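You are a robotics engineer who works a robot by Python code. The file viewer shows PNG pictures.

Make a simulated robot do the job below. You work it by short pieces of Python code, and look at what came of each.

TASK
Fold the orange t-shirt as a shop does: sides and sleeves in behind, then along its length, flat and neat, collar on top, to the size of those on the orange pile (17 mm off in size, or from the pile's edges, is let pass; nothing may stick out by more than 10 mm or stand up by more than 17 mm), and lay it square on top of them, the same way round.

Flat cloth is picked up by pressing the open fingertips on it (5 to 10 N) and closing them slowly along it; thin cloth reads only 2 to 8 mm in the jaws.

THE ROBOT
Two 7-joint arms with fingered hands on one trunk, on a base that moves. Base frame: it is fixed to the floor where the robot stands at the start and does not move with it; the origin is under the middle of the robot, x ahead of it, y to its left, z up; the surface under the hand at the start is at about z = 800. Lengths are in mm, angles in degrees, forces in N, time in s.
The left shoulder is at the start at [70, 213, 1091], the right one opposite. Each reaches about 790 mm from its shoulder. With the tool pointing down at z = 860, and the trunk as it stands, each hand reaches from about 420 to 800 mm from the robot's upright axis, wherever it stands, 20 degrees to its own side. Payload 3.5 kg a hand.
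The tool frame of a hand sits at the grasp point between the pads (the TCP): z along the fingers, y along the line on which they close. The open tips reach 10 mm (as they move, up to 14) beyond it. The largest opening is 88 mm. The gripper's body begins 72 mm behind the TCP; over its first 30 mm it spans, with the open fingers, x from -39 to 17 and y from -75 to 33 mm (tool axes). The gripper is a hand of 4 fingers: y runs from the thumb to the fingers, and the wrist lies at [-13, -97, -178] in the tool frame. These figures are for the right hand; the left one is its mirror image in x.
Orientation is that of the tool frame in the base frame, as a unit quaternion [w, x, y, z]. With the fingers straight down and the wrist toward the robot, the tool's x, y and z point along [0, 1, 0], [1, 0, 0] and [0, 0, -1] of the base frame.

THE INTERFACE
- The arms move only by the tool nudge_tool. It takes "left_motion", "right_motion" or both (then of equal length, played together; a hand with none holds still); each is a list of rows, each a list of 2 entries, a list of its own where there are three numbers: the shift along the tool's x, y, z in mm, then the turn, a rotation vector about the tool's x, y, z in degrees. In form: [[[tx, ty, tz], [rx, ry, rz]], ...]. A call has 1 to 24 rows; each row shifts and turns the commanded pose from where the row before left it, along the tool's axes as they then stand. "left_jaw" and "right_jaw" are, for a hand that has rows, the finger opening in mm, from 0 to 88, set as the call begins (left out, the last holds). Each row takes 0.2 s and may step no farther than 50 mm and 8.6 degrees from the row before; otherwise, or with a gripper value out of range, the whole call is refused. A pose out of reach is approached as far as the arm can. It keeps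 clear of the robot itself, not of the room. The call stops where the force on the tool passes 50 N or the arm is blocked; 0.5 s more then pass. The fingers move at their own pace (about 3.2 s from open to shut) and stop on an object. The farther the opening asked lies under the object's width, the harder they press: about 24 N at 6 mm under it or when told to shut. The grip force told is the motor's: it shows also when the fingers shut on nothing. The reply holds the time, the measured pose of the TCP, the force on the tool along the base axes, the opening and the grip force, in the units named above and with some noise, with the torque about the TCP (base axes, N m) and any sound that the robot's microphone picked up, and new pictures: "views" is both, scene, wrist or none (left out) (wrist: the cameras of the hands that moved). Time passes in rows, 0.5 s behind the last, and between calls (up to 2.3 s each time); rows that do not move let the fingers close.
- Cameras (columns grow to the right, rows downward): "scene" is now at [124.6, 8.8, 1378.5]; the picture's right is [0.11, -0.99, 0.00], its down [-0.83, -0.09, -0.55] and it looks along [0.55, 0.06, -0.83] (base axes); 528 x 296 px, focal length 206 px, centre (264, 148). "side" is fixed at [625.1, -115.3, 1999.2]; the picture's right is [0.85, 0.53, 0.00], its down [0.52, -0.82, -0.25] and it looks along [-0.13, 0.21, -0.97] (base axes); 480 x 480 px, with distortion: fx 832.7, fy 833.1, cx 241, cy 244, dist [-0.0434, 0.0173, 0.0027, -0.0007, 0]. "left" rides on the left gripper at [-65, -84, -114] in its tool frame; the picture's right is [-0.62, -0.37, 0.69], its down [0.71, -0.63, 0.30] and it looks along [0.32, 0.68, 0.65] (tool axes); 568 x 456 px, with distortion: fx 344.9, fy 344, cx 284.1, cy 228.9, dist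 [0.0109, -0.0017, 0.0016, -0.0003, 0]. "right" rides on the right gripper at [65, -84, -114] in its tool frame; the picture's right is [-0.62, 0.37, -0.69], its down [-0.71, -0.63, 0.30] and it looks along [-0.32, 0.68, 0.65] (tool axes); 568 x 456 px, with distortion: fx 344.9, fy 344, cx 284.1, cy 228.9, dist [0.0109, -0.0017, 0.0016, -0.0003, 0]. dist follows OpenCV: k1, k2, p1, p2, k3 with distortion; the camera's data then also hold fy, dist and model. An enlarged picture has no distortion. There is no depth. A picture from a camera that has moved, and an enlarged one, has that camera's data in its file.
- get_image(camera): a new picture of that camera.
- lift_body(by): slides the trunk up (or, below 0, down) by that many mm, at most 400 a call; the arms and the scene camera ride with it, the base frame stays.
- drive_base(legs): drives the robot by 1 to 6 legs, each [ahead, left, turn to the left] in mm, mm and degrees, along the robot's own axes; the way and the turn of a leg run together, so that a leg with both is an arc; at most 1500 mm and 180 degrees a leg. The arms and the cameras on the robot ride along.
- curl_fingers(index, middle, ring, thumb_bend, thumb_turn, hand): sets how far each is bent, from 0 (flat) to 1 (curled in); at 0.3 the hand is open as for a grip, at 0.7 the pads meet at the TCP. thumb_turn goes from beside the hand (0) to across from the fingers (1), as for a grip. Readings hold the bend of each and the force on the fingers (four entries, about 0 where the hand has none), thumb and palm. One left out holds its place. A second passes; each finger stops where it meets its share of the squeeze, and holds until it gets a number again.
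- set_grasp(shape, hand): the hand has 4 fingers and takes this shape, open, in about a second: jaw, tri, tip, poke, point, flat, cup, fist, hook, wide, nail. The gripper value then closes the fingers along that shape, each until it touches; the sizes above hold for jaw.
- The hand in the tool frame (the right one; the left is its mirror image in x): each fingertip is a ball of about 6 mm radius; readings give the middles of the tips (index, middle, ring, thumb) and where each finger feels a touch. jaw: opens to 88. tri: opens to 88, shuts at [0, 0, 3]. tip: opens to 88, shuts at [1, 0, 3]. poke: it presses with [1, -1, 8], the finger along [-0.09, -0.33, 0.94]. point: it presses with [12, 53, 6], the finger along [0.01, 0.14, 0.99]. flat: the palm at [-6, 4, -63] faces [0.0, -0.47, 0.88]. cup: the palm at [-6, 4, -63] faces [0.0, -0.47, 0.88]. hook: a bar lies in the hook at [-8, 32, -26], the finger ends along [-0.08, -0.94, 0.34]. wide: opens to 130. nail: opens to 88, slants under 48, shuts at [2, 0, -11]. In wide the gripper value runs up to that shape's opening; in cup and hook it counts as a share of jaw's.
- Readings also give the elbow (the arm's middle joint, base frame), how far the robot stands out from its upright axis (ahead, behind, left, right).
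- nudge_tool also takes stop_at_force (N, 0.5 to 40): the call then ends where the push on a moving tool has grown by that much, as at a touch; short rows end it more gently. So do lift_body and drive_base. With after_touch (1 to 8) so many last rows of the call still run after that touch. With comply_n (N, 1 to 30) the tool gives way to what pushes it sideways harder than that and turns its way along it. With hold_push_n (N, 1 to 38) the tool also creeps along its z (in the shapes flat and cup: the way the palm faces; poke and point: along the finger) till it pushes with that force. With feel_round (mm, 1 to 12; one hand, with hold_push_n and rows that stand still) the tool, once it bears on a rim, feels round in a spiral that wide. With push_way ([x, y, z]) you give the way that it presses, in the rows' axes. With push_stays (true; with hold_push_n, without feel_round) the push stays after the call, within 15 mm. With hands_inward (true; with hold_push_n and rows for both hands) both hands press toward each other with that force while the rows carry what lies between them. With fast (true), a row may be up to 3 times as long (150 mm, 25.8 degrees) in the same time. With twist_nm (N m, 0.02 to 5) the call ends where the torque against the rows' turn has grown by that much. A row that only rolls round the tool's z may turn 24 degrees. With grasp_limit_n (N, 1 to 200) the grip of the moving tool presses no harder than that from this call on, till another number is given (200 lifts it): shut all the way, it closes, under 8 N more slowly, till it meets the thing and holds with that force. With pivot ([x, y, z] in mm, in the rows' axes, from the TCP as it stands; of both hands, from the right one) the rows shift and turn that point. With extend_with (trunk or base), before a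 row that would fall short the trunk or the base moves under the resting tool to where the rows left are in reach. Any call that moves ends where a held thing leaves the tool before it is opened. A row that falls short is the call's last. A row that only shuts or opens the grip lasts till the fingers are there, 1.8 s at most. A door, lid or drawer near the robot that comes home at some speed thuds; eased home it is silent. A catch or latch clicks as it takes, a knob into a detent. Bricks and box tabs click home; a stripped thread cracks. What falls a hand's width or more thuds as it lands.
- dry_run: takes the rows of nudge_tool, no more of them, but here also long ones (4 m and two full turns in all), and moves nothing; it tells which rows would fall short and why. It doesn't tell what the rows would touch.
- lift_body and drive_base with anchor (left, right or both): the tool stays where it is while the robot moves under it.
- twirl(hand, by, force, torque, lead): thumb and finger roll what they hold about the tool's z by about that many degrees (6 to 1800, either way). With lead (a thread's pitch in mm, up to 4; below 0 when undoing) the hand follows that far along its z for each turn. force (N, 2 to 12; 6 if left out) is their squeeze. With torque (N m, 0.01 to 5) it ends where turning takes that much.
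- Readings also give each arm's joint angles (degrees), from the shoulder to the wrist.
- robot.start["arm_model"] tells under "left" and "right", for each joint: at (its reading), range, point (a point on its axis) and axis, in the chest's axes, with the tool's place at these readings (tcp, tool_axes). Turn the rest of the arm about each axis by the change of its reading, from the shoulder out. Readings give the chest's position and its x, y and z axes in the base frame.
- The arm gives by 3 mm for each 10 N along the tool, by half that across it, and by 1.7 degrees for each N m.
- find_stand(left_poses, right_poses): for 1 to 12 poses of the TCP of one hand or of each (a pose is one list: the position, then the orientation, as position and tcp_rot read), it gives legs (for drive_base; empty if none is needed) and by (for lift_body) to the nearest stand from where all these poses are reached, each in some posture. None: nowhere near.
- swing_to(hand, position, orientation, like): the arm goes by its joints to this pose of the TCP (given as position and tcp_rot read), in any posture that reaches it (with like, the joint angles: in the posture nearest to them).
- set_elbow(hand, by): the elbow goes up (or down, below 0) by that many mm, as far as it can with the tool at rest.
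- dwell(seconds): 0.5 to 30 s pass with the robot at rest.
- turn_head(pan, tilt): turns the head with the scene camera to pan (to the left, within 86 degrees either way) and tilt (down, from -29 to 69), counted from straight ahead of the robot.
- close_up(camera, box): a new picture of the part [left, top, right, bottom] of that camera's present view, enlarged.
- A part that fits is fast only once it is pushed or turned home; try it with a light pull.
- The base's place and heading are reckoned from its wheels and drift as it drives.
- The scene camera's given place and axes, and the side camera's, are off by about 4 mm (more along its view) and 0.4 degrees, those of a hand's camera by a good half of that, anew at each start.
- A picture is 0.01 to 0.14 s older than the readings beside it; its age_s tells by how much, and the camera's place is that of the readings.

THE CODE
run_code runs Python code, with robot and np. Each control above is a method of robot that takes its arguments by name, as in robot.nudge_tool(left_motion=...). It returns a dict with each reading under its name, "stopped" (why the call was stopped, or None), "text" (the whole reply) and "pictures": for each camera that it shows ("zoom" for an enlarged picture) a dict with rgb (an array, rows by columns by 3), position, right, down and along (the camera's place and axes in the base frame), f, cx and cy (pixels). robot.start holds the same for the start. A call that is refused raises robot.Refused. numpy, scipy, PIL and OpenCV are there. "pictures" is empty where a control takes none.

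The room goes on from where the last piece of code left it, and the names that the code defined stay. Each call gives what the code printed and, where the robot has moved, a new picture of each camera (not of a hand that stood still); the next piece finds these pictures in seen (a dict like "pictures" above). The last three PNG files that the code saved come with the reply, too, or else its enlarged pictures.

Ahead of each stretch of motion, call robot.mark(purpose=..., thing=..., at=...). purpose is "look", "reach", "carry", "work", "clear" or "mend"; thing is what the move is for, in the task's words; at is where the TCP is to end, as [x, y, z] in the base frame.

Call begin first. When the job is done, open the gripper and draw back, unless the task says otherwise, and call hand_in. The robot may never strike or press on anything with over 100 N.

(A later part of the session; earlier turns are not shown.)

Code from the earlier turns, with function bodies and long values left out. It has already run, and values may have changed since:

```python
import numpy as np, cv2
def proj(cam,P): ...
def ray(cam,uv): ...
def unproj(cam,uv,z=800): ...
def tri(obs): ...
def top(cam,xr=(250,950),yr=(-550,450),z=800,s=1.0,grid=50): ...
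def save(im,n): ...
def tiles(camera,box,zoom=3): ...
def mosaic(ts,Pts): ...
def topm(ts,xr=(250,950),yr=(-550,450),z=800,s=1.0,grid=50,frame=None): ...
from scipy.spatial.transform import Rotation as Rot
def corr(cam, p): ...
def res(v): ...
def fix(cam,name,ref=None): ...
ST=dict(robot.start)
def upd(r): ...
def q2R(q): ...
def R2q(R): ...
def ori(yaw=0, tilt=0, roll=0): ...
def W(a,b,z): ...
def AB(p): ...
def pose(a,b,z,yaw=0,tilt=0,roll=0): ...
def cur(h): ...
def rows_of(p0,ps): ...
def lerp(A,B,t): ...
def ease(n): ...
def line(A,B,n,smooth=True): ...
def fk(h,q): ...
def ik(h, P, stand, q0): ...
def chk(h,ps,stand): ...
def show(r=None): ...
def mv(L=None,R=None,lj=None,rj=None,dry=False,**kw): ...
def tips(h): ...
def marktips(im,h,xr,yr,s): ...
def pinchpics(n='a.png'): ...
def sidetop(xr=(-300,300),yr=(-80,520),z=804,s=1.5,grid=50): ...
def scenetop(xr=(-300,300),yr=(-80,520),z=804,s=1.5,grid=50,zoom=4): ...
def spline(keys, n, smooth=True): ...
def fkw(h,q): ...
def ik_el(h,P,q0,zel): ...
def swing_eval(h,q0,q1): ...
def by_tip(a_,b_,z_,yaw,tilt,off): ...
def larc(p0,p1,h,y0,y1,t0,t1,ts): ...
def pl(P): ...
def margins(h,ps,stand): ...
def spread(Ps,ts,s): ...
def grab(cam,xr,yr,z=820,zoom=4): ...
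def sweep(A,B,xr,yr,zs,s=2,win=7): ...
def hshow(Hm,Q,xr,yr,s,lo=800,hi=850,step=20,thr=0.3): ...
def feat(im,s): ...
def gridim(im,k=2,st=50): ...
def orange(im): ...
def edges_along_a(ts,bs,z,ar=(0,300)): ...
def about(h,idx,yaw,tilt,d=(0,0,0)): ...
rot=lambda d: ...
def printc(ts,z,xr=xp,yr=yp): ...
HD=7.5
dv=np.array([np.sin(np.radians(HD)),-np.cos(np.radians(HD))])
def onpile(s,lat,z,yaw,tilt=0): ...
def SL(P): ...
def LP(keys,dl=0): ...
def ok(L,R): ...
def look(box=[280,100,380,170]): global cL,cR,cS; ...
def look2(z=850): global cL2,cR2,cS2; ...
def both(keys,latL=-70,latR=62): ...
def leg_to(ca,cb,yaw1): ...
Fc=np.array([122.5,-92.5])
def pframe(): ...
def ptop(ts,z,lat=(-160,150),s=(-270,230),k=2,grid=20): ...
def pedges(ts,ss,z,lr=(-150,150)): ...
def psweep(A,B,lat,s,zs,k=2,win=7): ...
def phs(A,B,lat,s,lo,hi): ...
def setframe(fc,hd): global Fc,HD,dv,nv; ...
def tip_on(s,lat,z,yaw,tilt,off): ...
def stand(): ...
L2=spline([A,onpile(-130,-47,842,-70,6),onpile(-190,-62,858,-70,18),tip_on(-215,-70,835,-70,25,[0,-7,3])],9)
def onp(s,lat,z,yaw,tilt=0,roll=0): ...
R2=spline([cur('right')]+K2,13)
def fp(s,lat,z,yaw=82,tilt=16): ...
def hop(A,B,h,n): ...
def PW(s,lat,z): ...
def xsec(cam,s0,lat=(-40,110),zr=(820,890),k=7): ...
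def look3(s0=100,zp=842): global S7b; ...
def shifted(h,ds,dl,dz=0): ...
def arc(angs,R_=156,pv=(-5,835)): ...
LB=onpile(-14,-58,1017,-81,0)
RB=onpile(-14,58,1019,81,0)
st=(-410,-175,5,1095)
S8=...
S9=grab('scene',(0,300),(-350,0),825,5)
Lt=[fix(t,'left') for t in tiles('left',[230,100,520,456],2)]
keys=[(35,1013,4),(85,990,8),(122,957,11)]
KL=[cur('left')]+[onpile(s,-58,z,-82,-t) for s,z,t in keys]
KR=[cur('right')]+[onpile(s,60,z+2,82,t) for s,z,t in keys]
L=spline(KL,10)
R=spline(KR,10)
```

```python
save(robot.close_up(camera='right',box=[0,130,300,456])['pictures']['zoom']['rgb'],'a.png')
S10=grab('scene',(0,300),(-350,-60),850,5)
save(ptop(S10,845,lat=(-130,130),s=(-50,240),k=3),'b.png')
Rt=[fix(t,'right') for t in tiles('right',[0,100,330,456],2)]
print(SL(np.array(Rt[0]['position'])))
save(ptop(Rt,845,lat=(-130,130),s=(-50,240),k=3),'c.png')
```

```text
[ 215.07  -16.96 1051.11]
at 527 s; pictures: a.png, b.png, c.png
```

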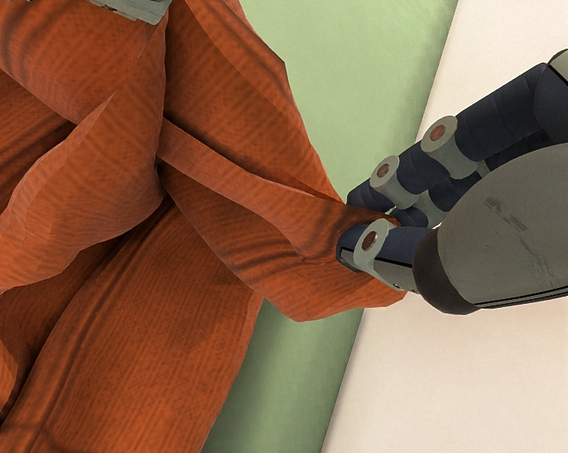

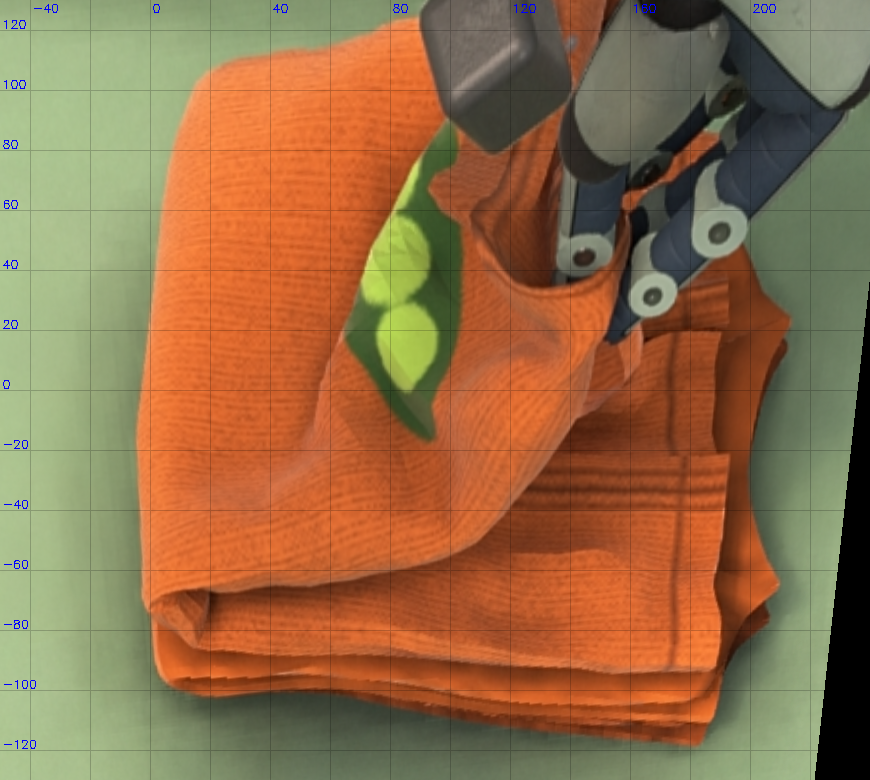

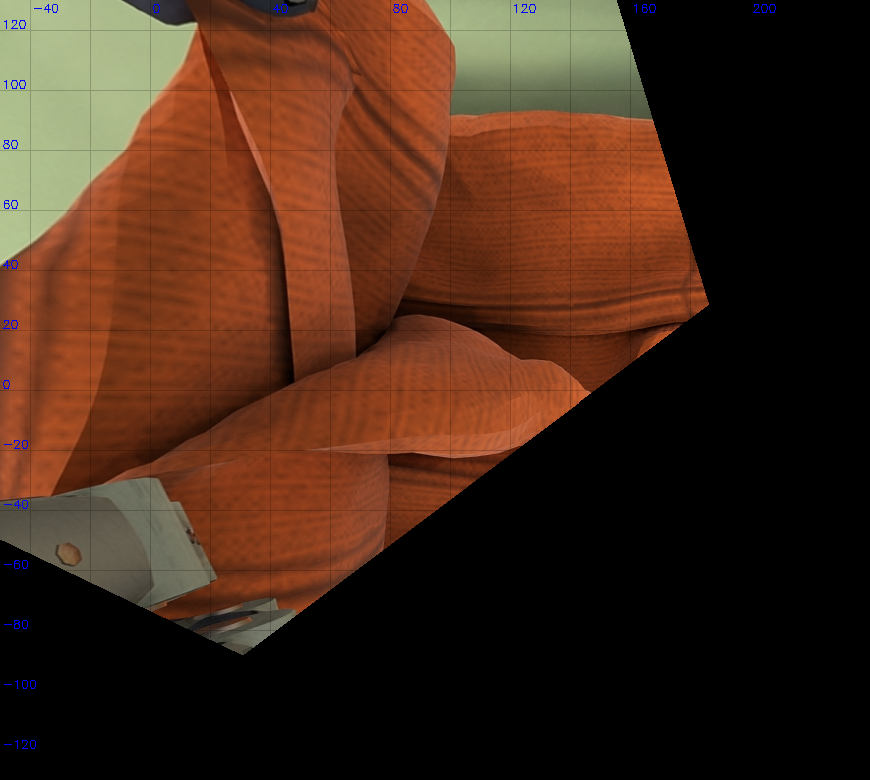

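```python
keys=[(120,22,955,11),(127,38,944,12),(137,40,928,13)]
KL=[cur('left')]+[onpile(s-2,-58+d,z,-82,-t) for s,d,z,t in keys]; KR=[cur('right')]+[onpile(s+2,60+d,z+2,82,t) for s,d,z,t in keys]
L=spline(KL,8); R=spline(KR,8)
if ok(L,R):
    mv(L,R); show()
    save(robot.close_up(camera='right',box=[0,130,300,456])['pictures']['zoom']['rgb'],'a.png')
    S10=grab('scene',(0,300),(-350,-60),850,5)
    save(ptop(S10,845,lat=(-130,150),s=(-50,240),k=3),'b.png')
    Rt=[fix(t,'right') for t in tiles('right',[0,100,330,456],2)]
    print(SL(np.array(Rt[0]['position'])))
    save(ptop(Rt,845,lat=(-100,150),s=(-30,240),k=3),'c.png')
```

```text
left abz [ 118.8 -256.4  928.5] rot [  8.9  10.8 -76.7] F [-0.3 -0.5  0.9] w 0.0 gf 12.1 ff [0.0, 0.0, 0.0, 0.0, 0.0, 0.1] q [116. -12.  57.  58.  37. -42. -80.]
right abz [ 237.6 -250.   930.9] rot [  9.9 -10.4  86.7] F [-0.3  0.6 -0.1] w 0.0 gf 12.4 ff [0.0, 0.0, 0.1, 0.0, 0.1, 0.0] q [104.  20.  32.  42. -33. -62. -63.]
t 528.9 stopped None chest [-407.3 -180.3 1095.9]
[ 233.     23.27 1018.92]
at 529 s; pictures: scene, right, left, side, a.png, b.png, c.png
```

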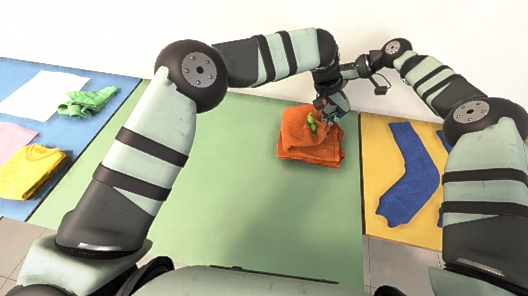

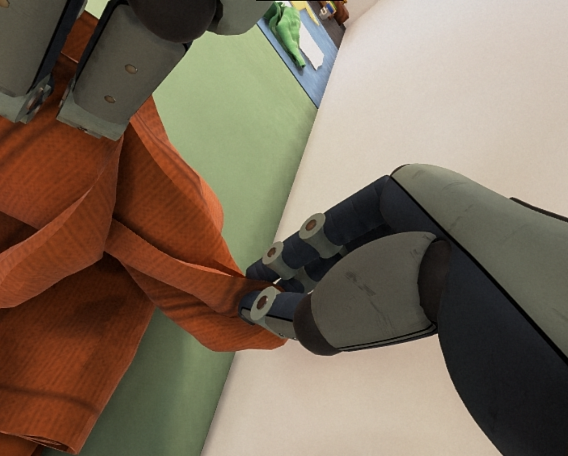

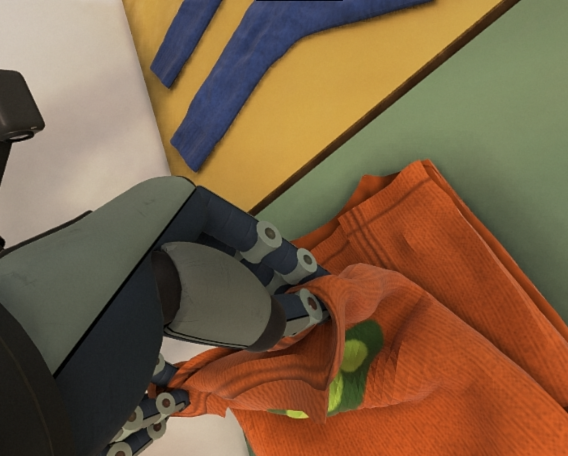

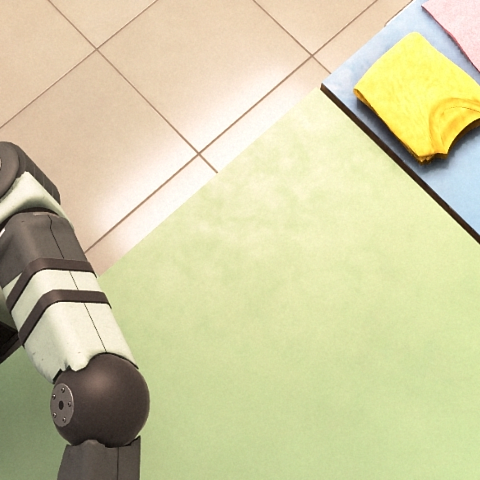

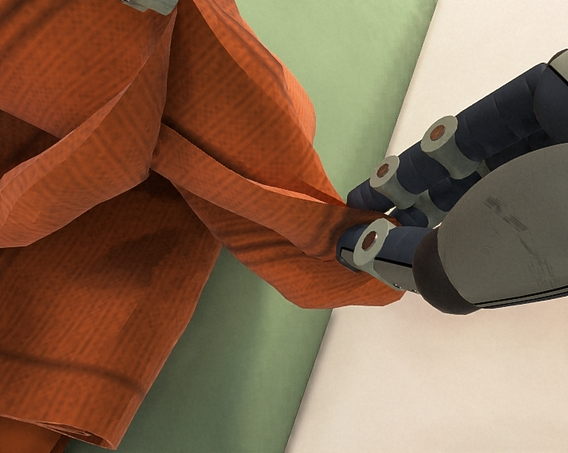

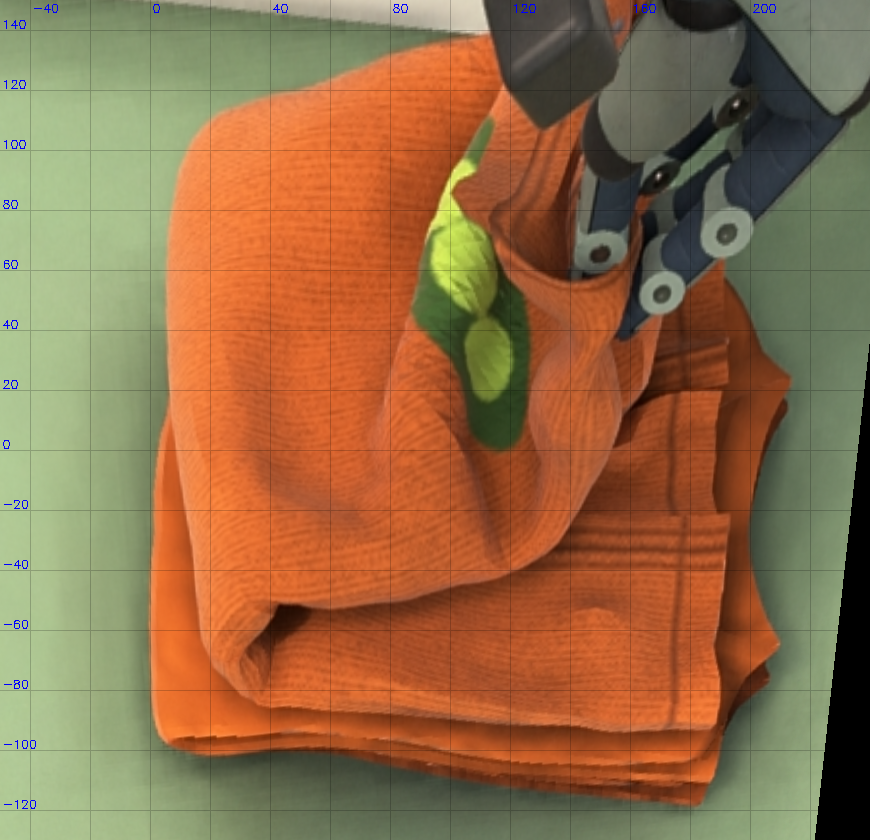

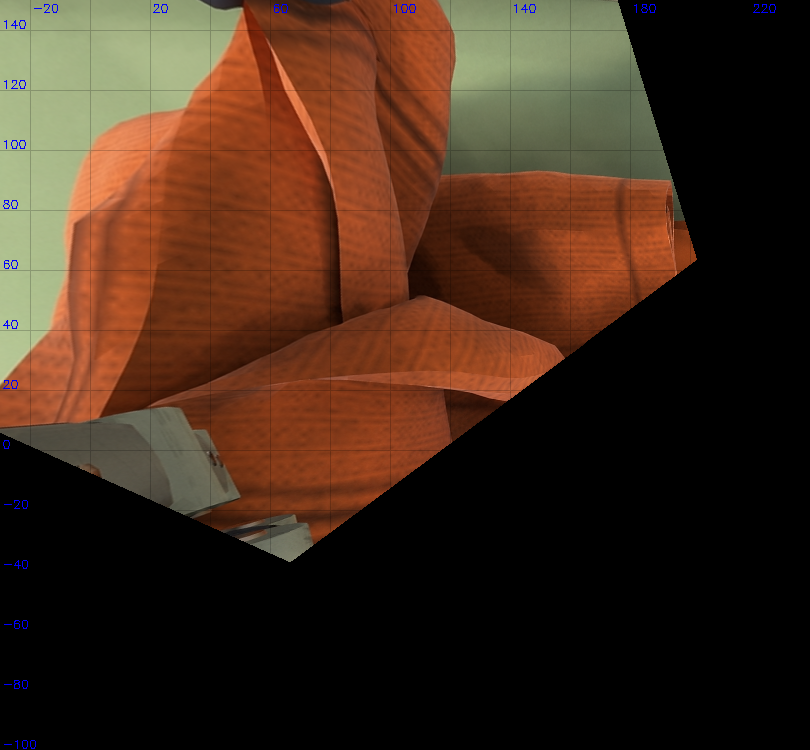

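```python
keys=[(138,38,908,14),(143,24,890,15),(149,8,877,15),(153,-1,872,15)]
KL=[cur('left')]+[onpile(s-1,-58+d,z,-82,-t) for s,d,z,t in keys]; KR=[cur('right')]+[onpile(s+1,60+d,z+2,82,t) for s,d,z,t in keys]
L=spline(KL,12); R=spline(KR,12)
def look4(zp=850):
    global S10,Rt,Lt
    S10=grab('scene',(0,300),(-360,-60),850,5)
    save(ptop(S10,zp,lat=(-130,140),s=(-40,250),k=3),'b.png')
    Rt=[fix(t,'right') for t in tiles('right',[0,60,400,456],2)]
    Lt=[fix(t,'left') for t in tiles('left',[170,100,568,456],2)]
    save(np.hstack([ptop(Lt,zp,lat=(-130,140),s=(-40,250),k=2),ptop(Rt,zp,lat=(-130,140),s=(-40,250),k=2)]),'c.png')
if ok(L,R):
    mv(L,R); show(); look4()
```

```text
left abz [  79.7 -279.   872.4] rot [ 10.   12.6 -76.5] F [-0.2 -0.5  1. ] w 0.0 gf 12.2 ff [0.0, 0.0, 0.0, 0.0, 0.0, 0.0] q [111. -13.  61.  66.  40. -30. -78.]
right abz [ 197.  -269.   873.6] rot [ 11.1 -12.2  86.6] F [0.3 0.5 0.1] w 0.0 gf 12.5 ff [0.0, 0.1, 0.0, 0.0, 0.1, 0.1] q [108.  24.  20.  61. -38. -48. -69.]
t 531.8 stopped None chest [-407.4 -180.8 1095.7]
at 532 s; pictures: scene, right, left, side, b.png, c.png
```

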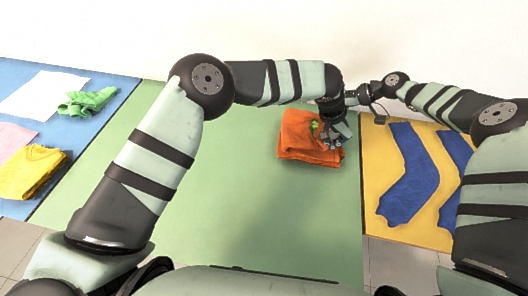

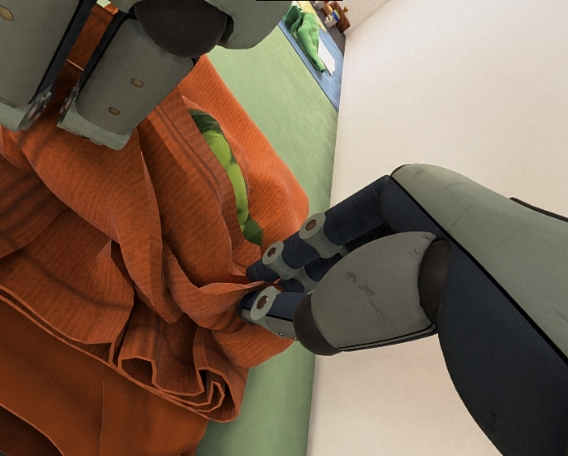

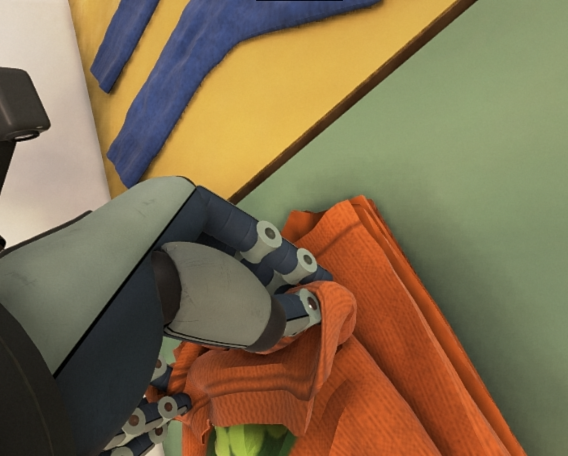

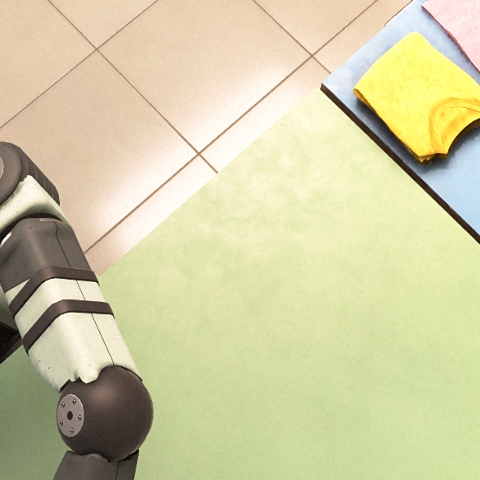

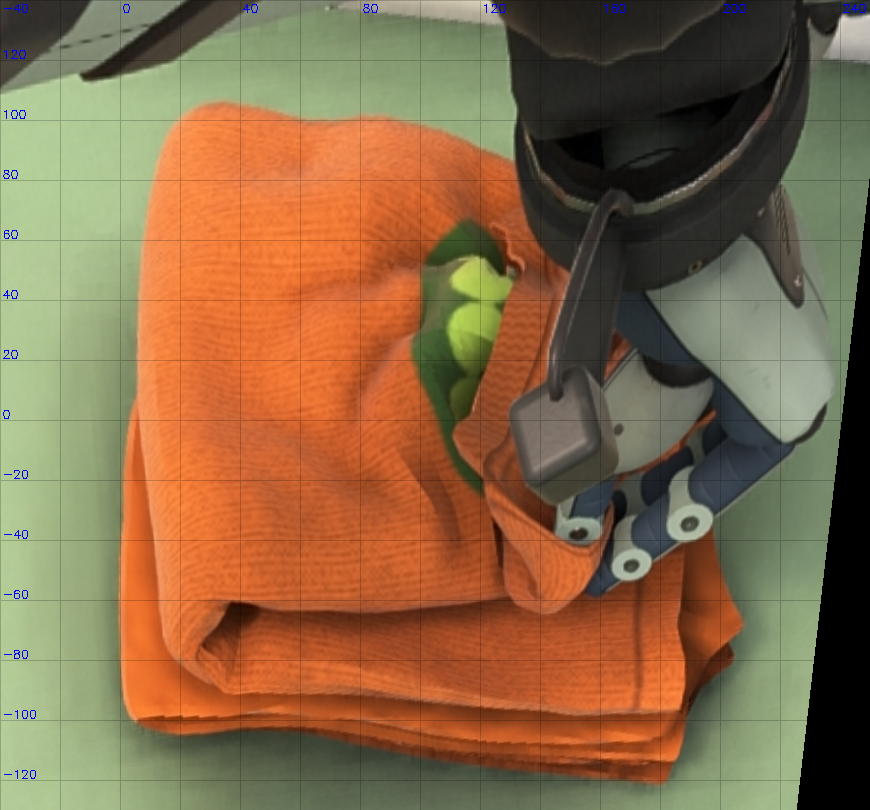

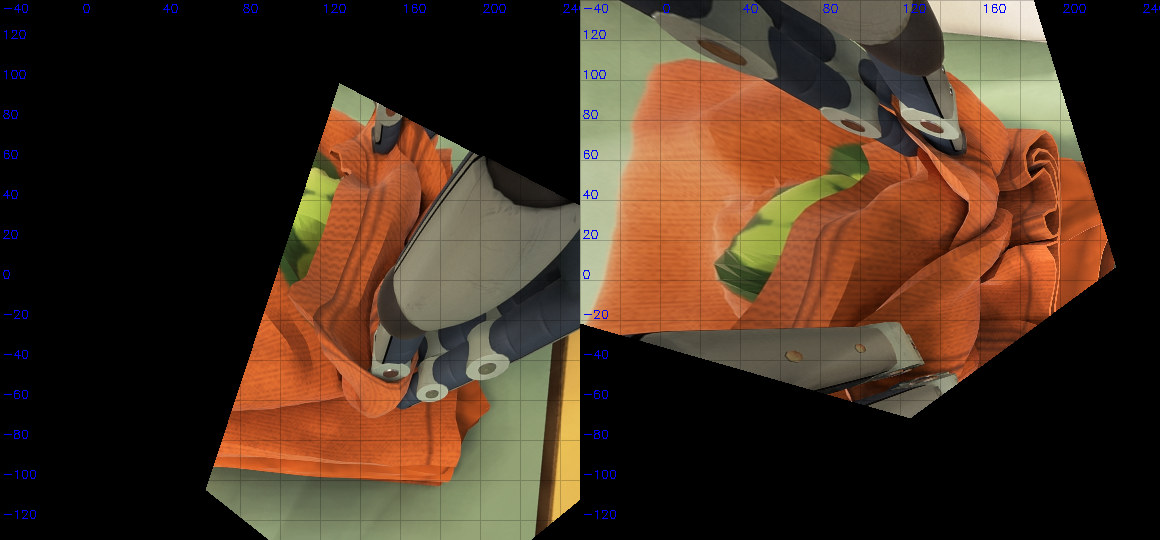

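```python
LB=onpile(168,-63,893,-82,-12); RB=onpile(170,61,895,82,18)
L=line(cur('left'),LB,6); R=line(cur('right'),RB,6)
if ok(L,R):
    mv(L,R); show(); look4()
    save(robot.close_up(camera='right',box=[0,130,330,456])['pictures']['zoom']['rgb'],'a.png')
```

```text
left abz [  77.1 -293.6  892.4] rot [  7.8  10.4 -76.6] F [ 0.3 -0.2  0.4] w 0.0 gf 12.0 ff [0.0, 0.0, 0.1, 0.1, 0.0, 0.0] q [113. -12.  63.  67.  40. -30. -76.]
right abz [ 200.8 -285.9  894.8] rot [ 13.8 -14.1  86.2] F [-0.2  0.6  0. ] w 0.0 gf 11.8 ff [0.1, 0.1, 0.0, 0.0, 0.0, 0.0] q [107.  28.  24.  58. -40. -53. -67.]
t 533.6 stopped None chest [-407.4 -180.9 1095.7]
at 534 s; pictures: scene, right, left, side, b.png, c.png, a.png
```

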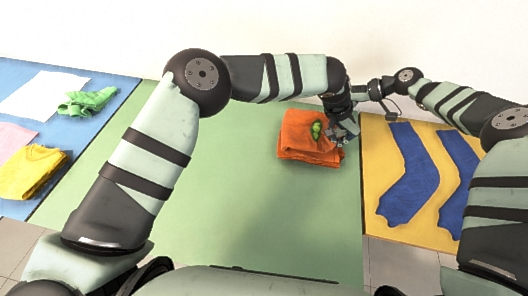

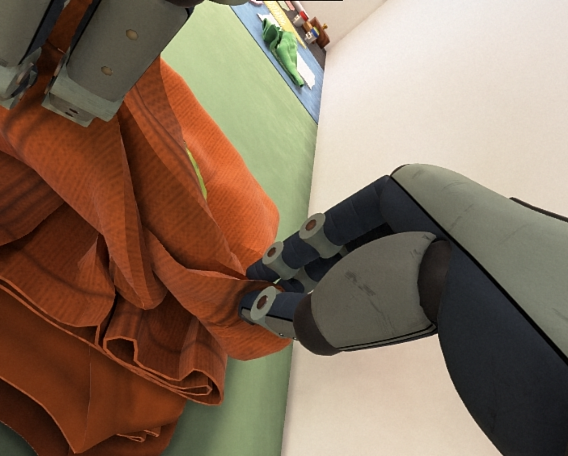

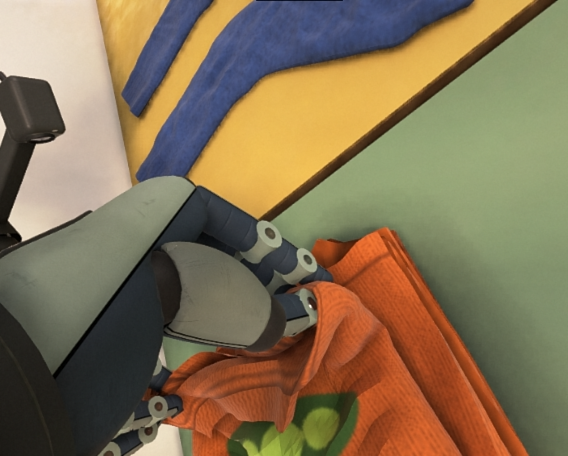

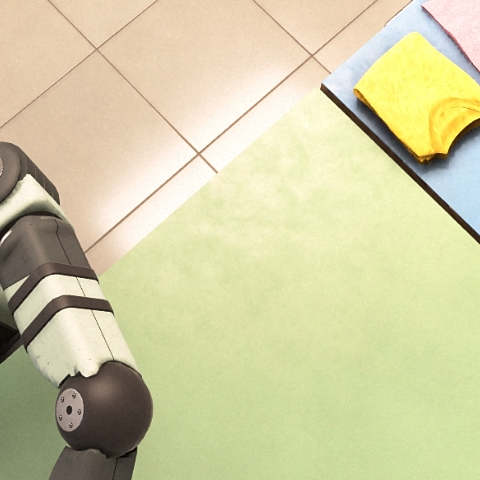

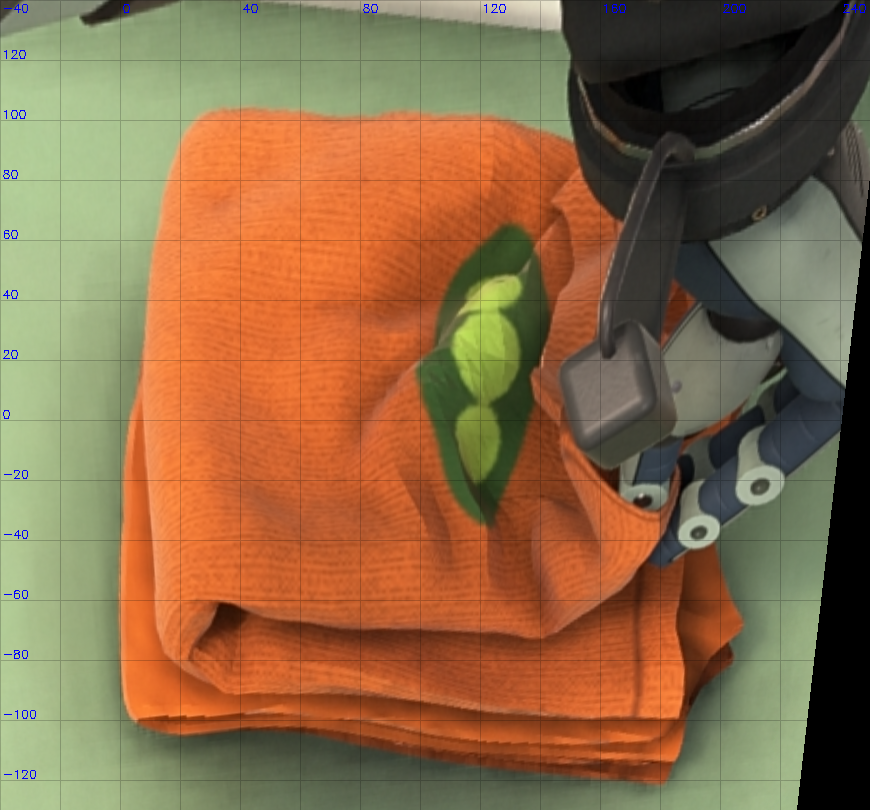

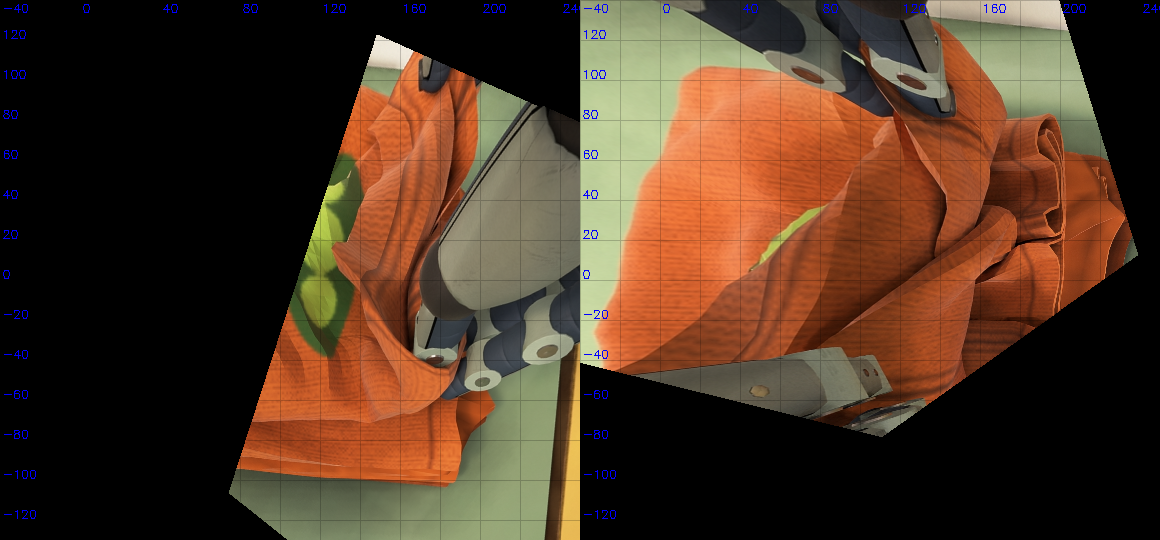

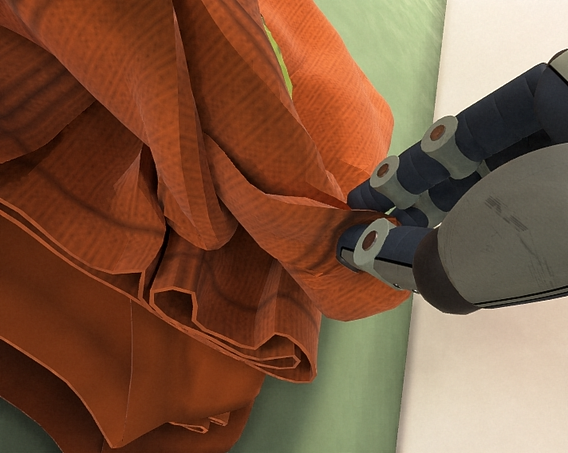

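```python
save(phs(S10,Rt,(-100,110),(-10,200),835,900),'a.png')
save(phs(S10,Lt,(-100,110),(-10,200),835,900),'b.png')
save(robot.close_up(camera='right',box=[30,190,200,360])['pictures']['zoom']['rgb'],'c.png')
```

```text
at 534 s; pictures: a.png, b.png, c.png
```

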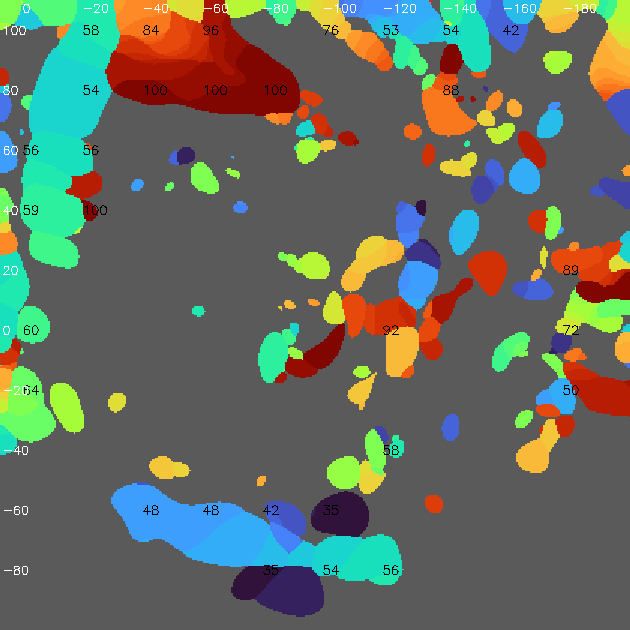

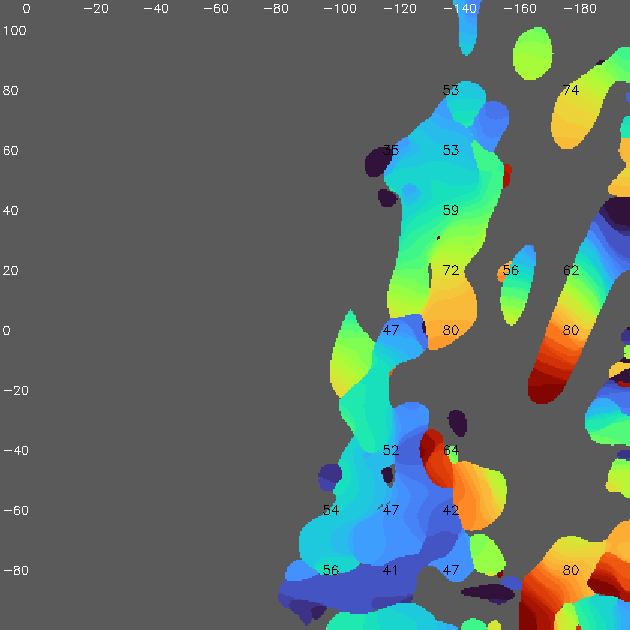

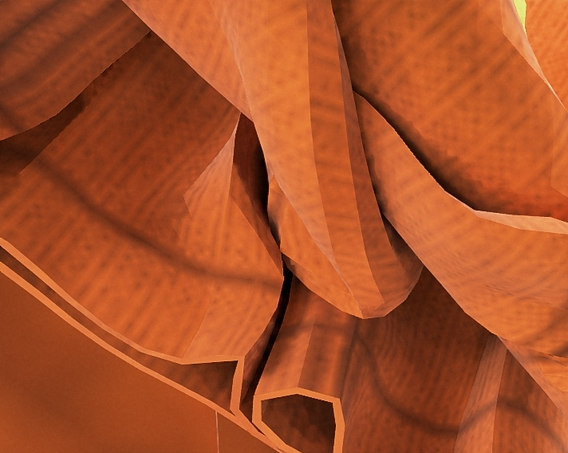

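```python
LB=onpile(178,-66,860,-82,-6); RB=onpile(180,62,863,82,12)
L=line(cur('left'),LB,6); R=line(cur('right'),RB,6)
LC=onpile(188,-66,860,-82,-3); RC=onpile(190,62,863,82,10)
LD=onpile(212,-67,861,-82,4); RD=onpile(216,62,864,82,6)
LE=onpile(218,-72,895,-80,8); RE=onpile(226,62,900,82,6)
L2=[LB]*2+line(LB,LC,3,False)+[LC]*2+spline([LC,LD,LE],9); R2=[RB]*2+line(RB,RC,3,False)+[RC]*2+spline([RC,RD,RE],9)
if ok(L+L2,R+R2):
    mv(L,R); show()
    robot.mark(purpose='clear',thing='shoulders of the orange t-shirt',at=[float(x) for x in LE[0]])
    mv(L2,R2,lj=22,rj=22,grasp_limit_n=200); show(); look4()
```

```text
Traceback (most recent call last):
  File "code221", line 5, in <module>
    LE=onpile(218,-72,895,-80,8); RE=onpile(226,62,900,82,6)
  File "code90", line 3, in onpile
    p=Fc+s*dv+lat*nv; return pose(p[0],p[1],z,yaw+HD,tilt)
                             ~~~~^^^^^^^^^^^^^^^^^^^^^^^^^
  File "code8", line 18, in pose
    def pose(a,b,z,yaw=0,tilt=0,roll=0): return (W(a,b,z),ori(yaw,tilt,roll))
                                                          ~~~^^^^^^^^^^^^^^^
  File "code8", line 12, in ori
    return Rot.from_euler('z',TH+np.radians(yaw)).as_matrix()@RD@Rot.from_euler('x',-tilt,degrees=True).as_matrix()@Rot.from_euler('y',roll,degrees=True).as_matrix()
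           ~~~~~~~~~~~~~~~~~~~~~~~~~~~~~~~~~~~~~~~~~~~~~~~~~~^~~
ValueError: setting an array element with a sequence. The requested array has an inhomogeneous shape after 2 dimensions. The detected shape was (2, 3) + inhomogeneous part.
at 534 s; pictures: none, as the robot has not moved
```

```python
RD=np.array([[0,1,0],[1,0,0],[0,0,-1]],float)
p,R_=cur('right'); print(np.degrees(Rot.from_matrix(R_.T@onpile(170,61,895,82,18)[1]).magnitude()), np.linalg.norm(p-onpile(170,61,895,82,18)[0]))
p,R_=cur('left'); print(np.degrees(Rot.from_matrix(R_.T@onpile(168,-63,893,-82,-12)[1]).magnitude()))
```

```text
0.2786046111468674 0.9350579764543899
0.3237025281452849
at 534 s; pictures: none, as the robot has not moved
```

```python
l1=onpile(178,-66,860,-82,-6); r1=onpile(180,62,863,82,12)
L=line(cur('left'),l1,6); R=line(cur('right'),r1,6)
l2=onpile(188,-66,860,-82,-3); r2=onpile(190,62,863,82,10)
l3=onpile(212,-67,861,-82,4); r3=onpile(216,62,864,82,6)
l4=onpile(218,-72,895,-80,8); r4=onpile(226,62,900,82,6)
L2=[l1]*2+line(l1,l2,3,False)+[l2]*2+spline([l2,l3,l4],9); R2=[r1]*2+line(r1,r2,3,False)+[r2]*2+spline([r2,r3,r4],9)
if ok(L+L2,R+R2):
    mv(L,R); show()
    robot.mark(purpose='clear',thing='shoulders of the orange t-shirt',at=[float(x) for x in l4[0]])
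    mv(L2,R2,lj=22,rj=22,grasp_limit_n=200); show(); look4()
```

```text
left abz [  74.8 -302.9  860.3] rot [  4.3   4.8 -76.9] F [ 0.1 -0.3  0.8] w 0.0 gf 12.3 ff [0.1, 0.1, 0.0, 0.1, 0.0, 0.0] q [108.  -9.  63.  72.  33. -21. -77.]
right abz [ 202.1 -294.2  863.2] rot [ 9.1 -9.8 86.7] F [-0.5  0.9  0.6] w 0.0 gf 11.9 ff [0.0, 0.0, 0.0, 0.1, 0.0, 0.0] q [106.  25.  19.  57. -38. -51. -69.]
t 535.2 stopped None chest [-407.5 -180.5 1095.7]
left abz [  73.  -344.8  894.6] rot [ -5.4  -6.4 -75. ] F [-0.2  0.1  0.9] w 22.7 gf 0.1 ff [0.0, 0.0, 0.0, 0.1, 0.0, 0.0] q [105.  -4.  70.  78.  26. -12. -76.]
right abz [ 207.3 -340.7  899.8] rot [ 4.7 -4.9 86.8] F [-0.   0.1 -0.2] w 23.4 gf 0.1 ff [0.0, 0.1, 0.0, 0.0, 0.1, 0.0] q [112.  26.  16.  55. -37. -59. -68.]
t 539.0 stopped None chest [-407.4 -180.6 1096.1]
at 539 s; pictures: scene, right, left, side, b.png, c.png
```

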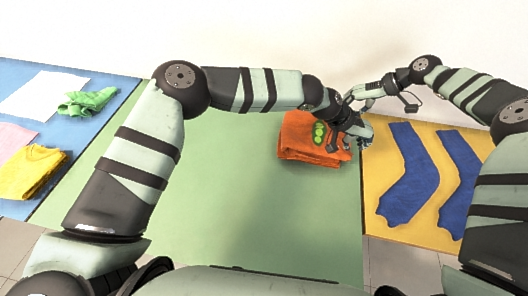

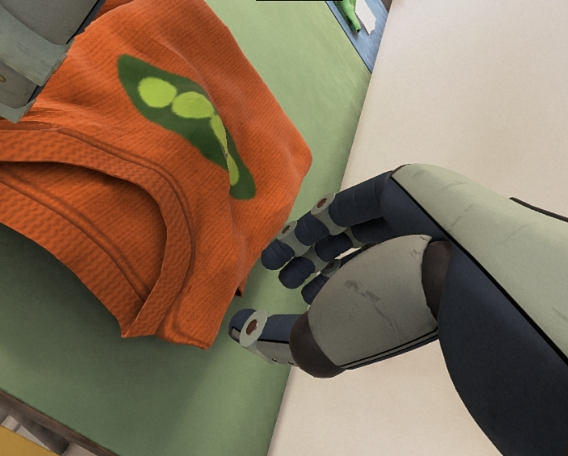

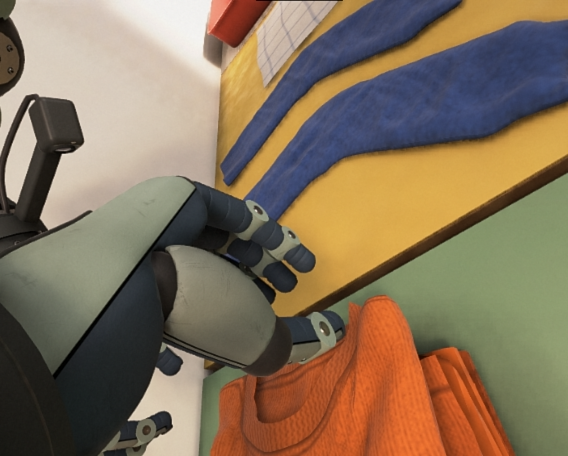

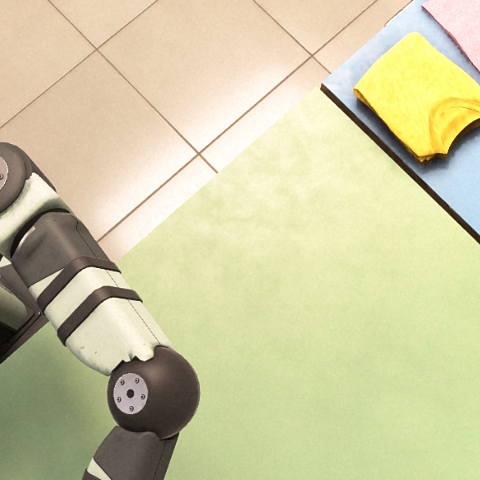

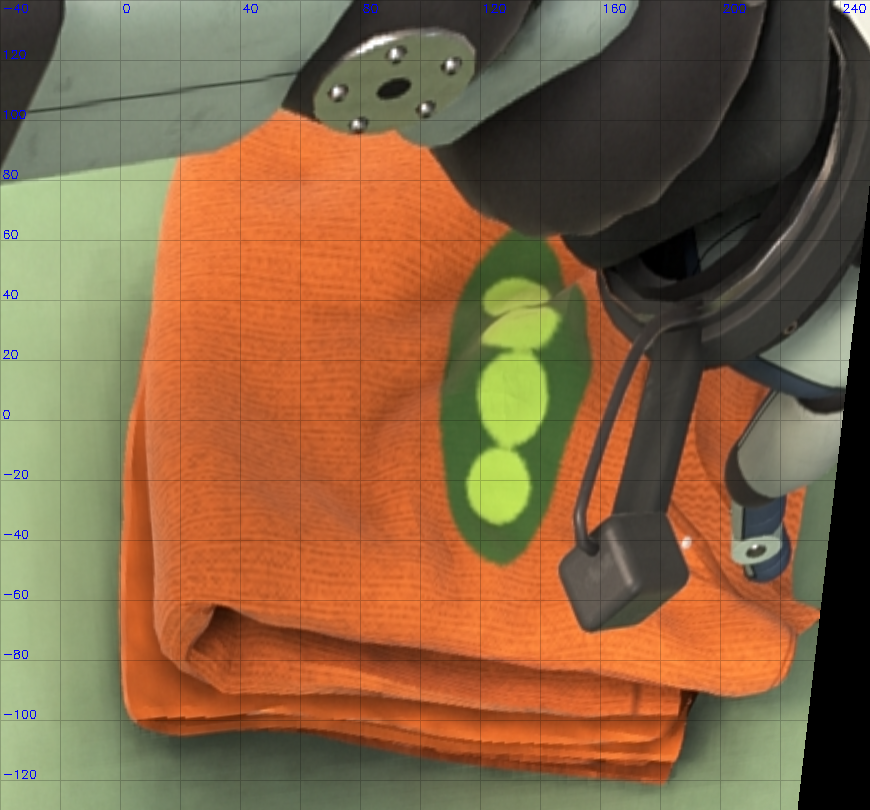

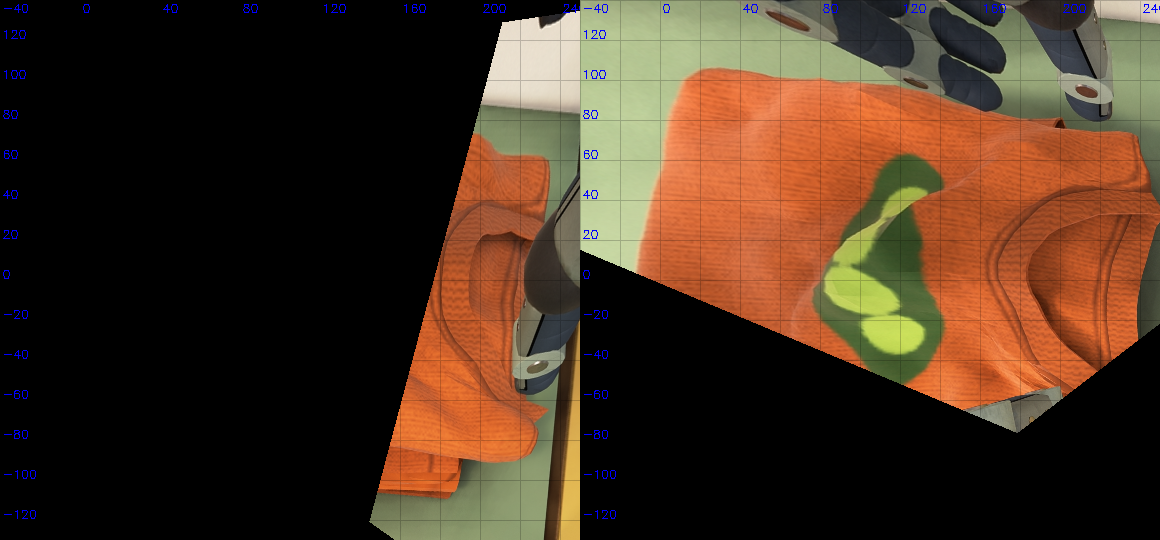

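```python
robot.mark(purpose='reach',thing='top half of the folded orange t-shirt',at=[float(x) for x in fp(55,8,862,84,28)[0]])
upd(robot.set_grasp(shape='flat',hand='right')); print(ST['right_fingertips'])
lb=onpile(-60,-120,900,-62,20)
L=spline([cur('left'),onpile(170,-110,925,-76,12),onpile(40,-125,920,-68,17),lb],14)
rb=fp(55,8,895,84,28)
R=[cur('right')]*4+spline([cur('right'),fp(90,25,925,83,18),rb],10)
print(margins('right',[rb,fp(55,8,850,84,30),fp(15,8,850,84,30),fp(125,50,850,84,30),fp(125,-50,850,84,30)],stand()))
if ok(L,R):
    mv(L,R,lj=30); show(); print(SL(tips('right')))
    S10=grab('scene',(0,300),(-360,-60),850,5)
    save(ptop(S10,850,lat=(-130,140),s=(-40,270),k=3),'b.png')
```

```text
[[8.8, 76.4, -16.8], [-8.6, 86.3, -12.5], [-26.8, 76.5, -14.3], [39.3, 44.2, -38.1]]
['0/j2:30/el78', '0/j2:30/el70', '0/j2:25/el72', '0/j2:35/el46', '0/j2:46/el86']
left abz [ -0.5 -72.  900.4] rot [-10.1 -18.3 -56.3] F [-0.3  0.3  0.9] w 30.4 gf 0.1 ff [0.0, 0.1, 0.0, 0.1, 0.0, 0.1] q [107.  61.  62. 132.  18.   7. -88.]
right abz [ 128.4 -242.1  847.2] rot [ 21.6 -21.7  87.3] F [-0.1  0.8  0. ] w 0.0 gf 0.0 ff [0.0, 0.0, 0.0, 0.1, 0.0, 0.0] q [106.  29.  17.  78. -49. -36. -76.]
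t 544.0 stopped None chest [-408.3 -179.  1095.6]
[[ 57.48 -10.29 902.32]
 [ 51.43   9.22 902.99]
 [ 61.29  26.81 903.61]
 [ 94.49 -38.29 903.7 ]]
at 544 s; pictures: scene, right, left, side, b.png
```

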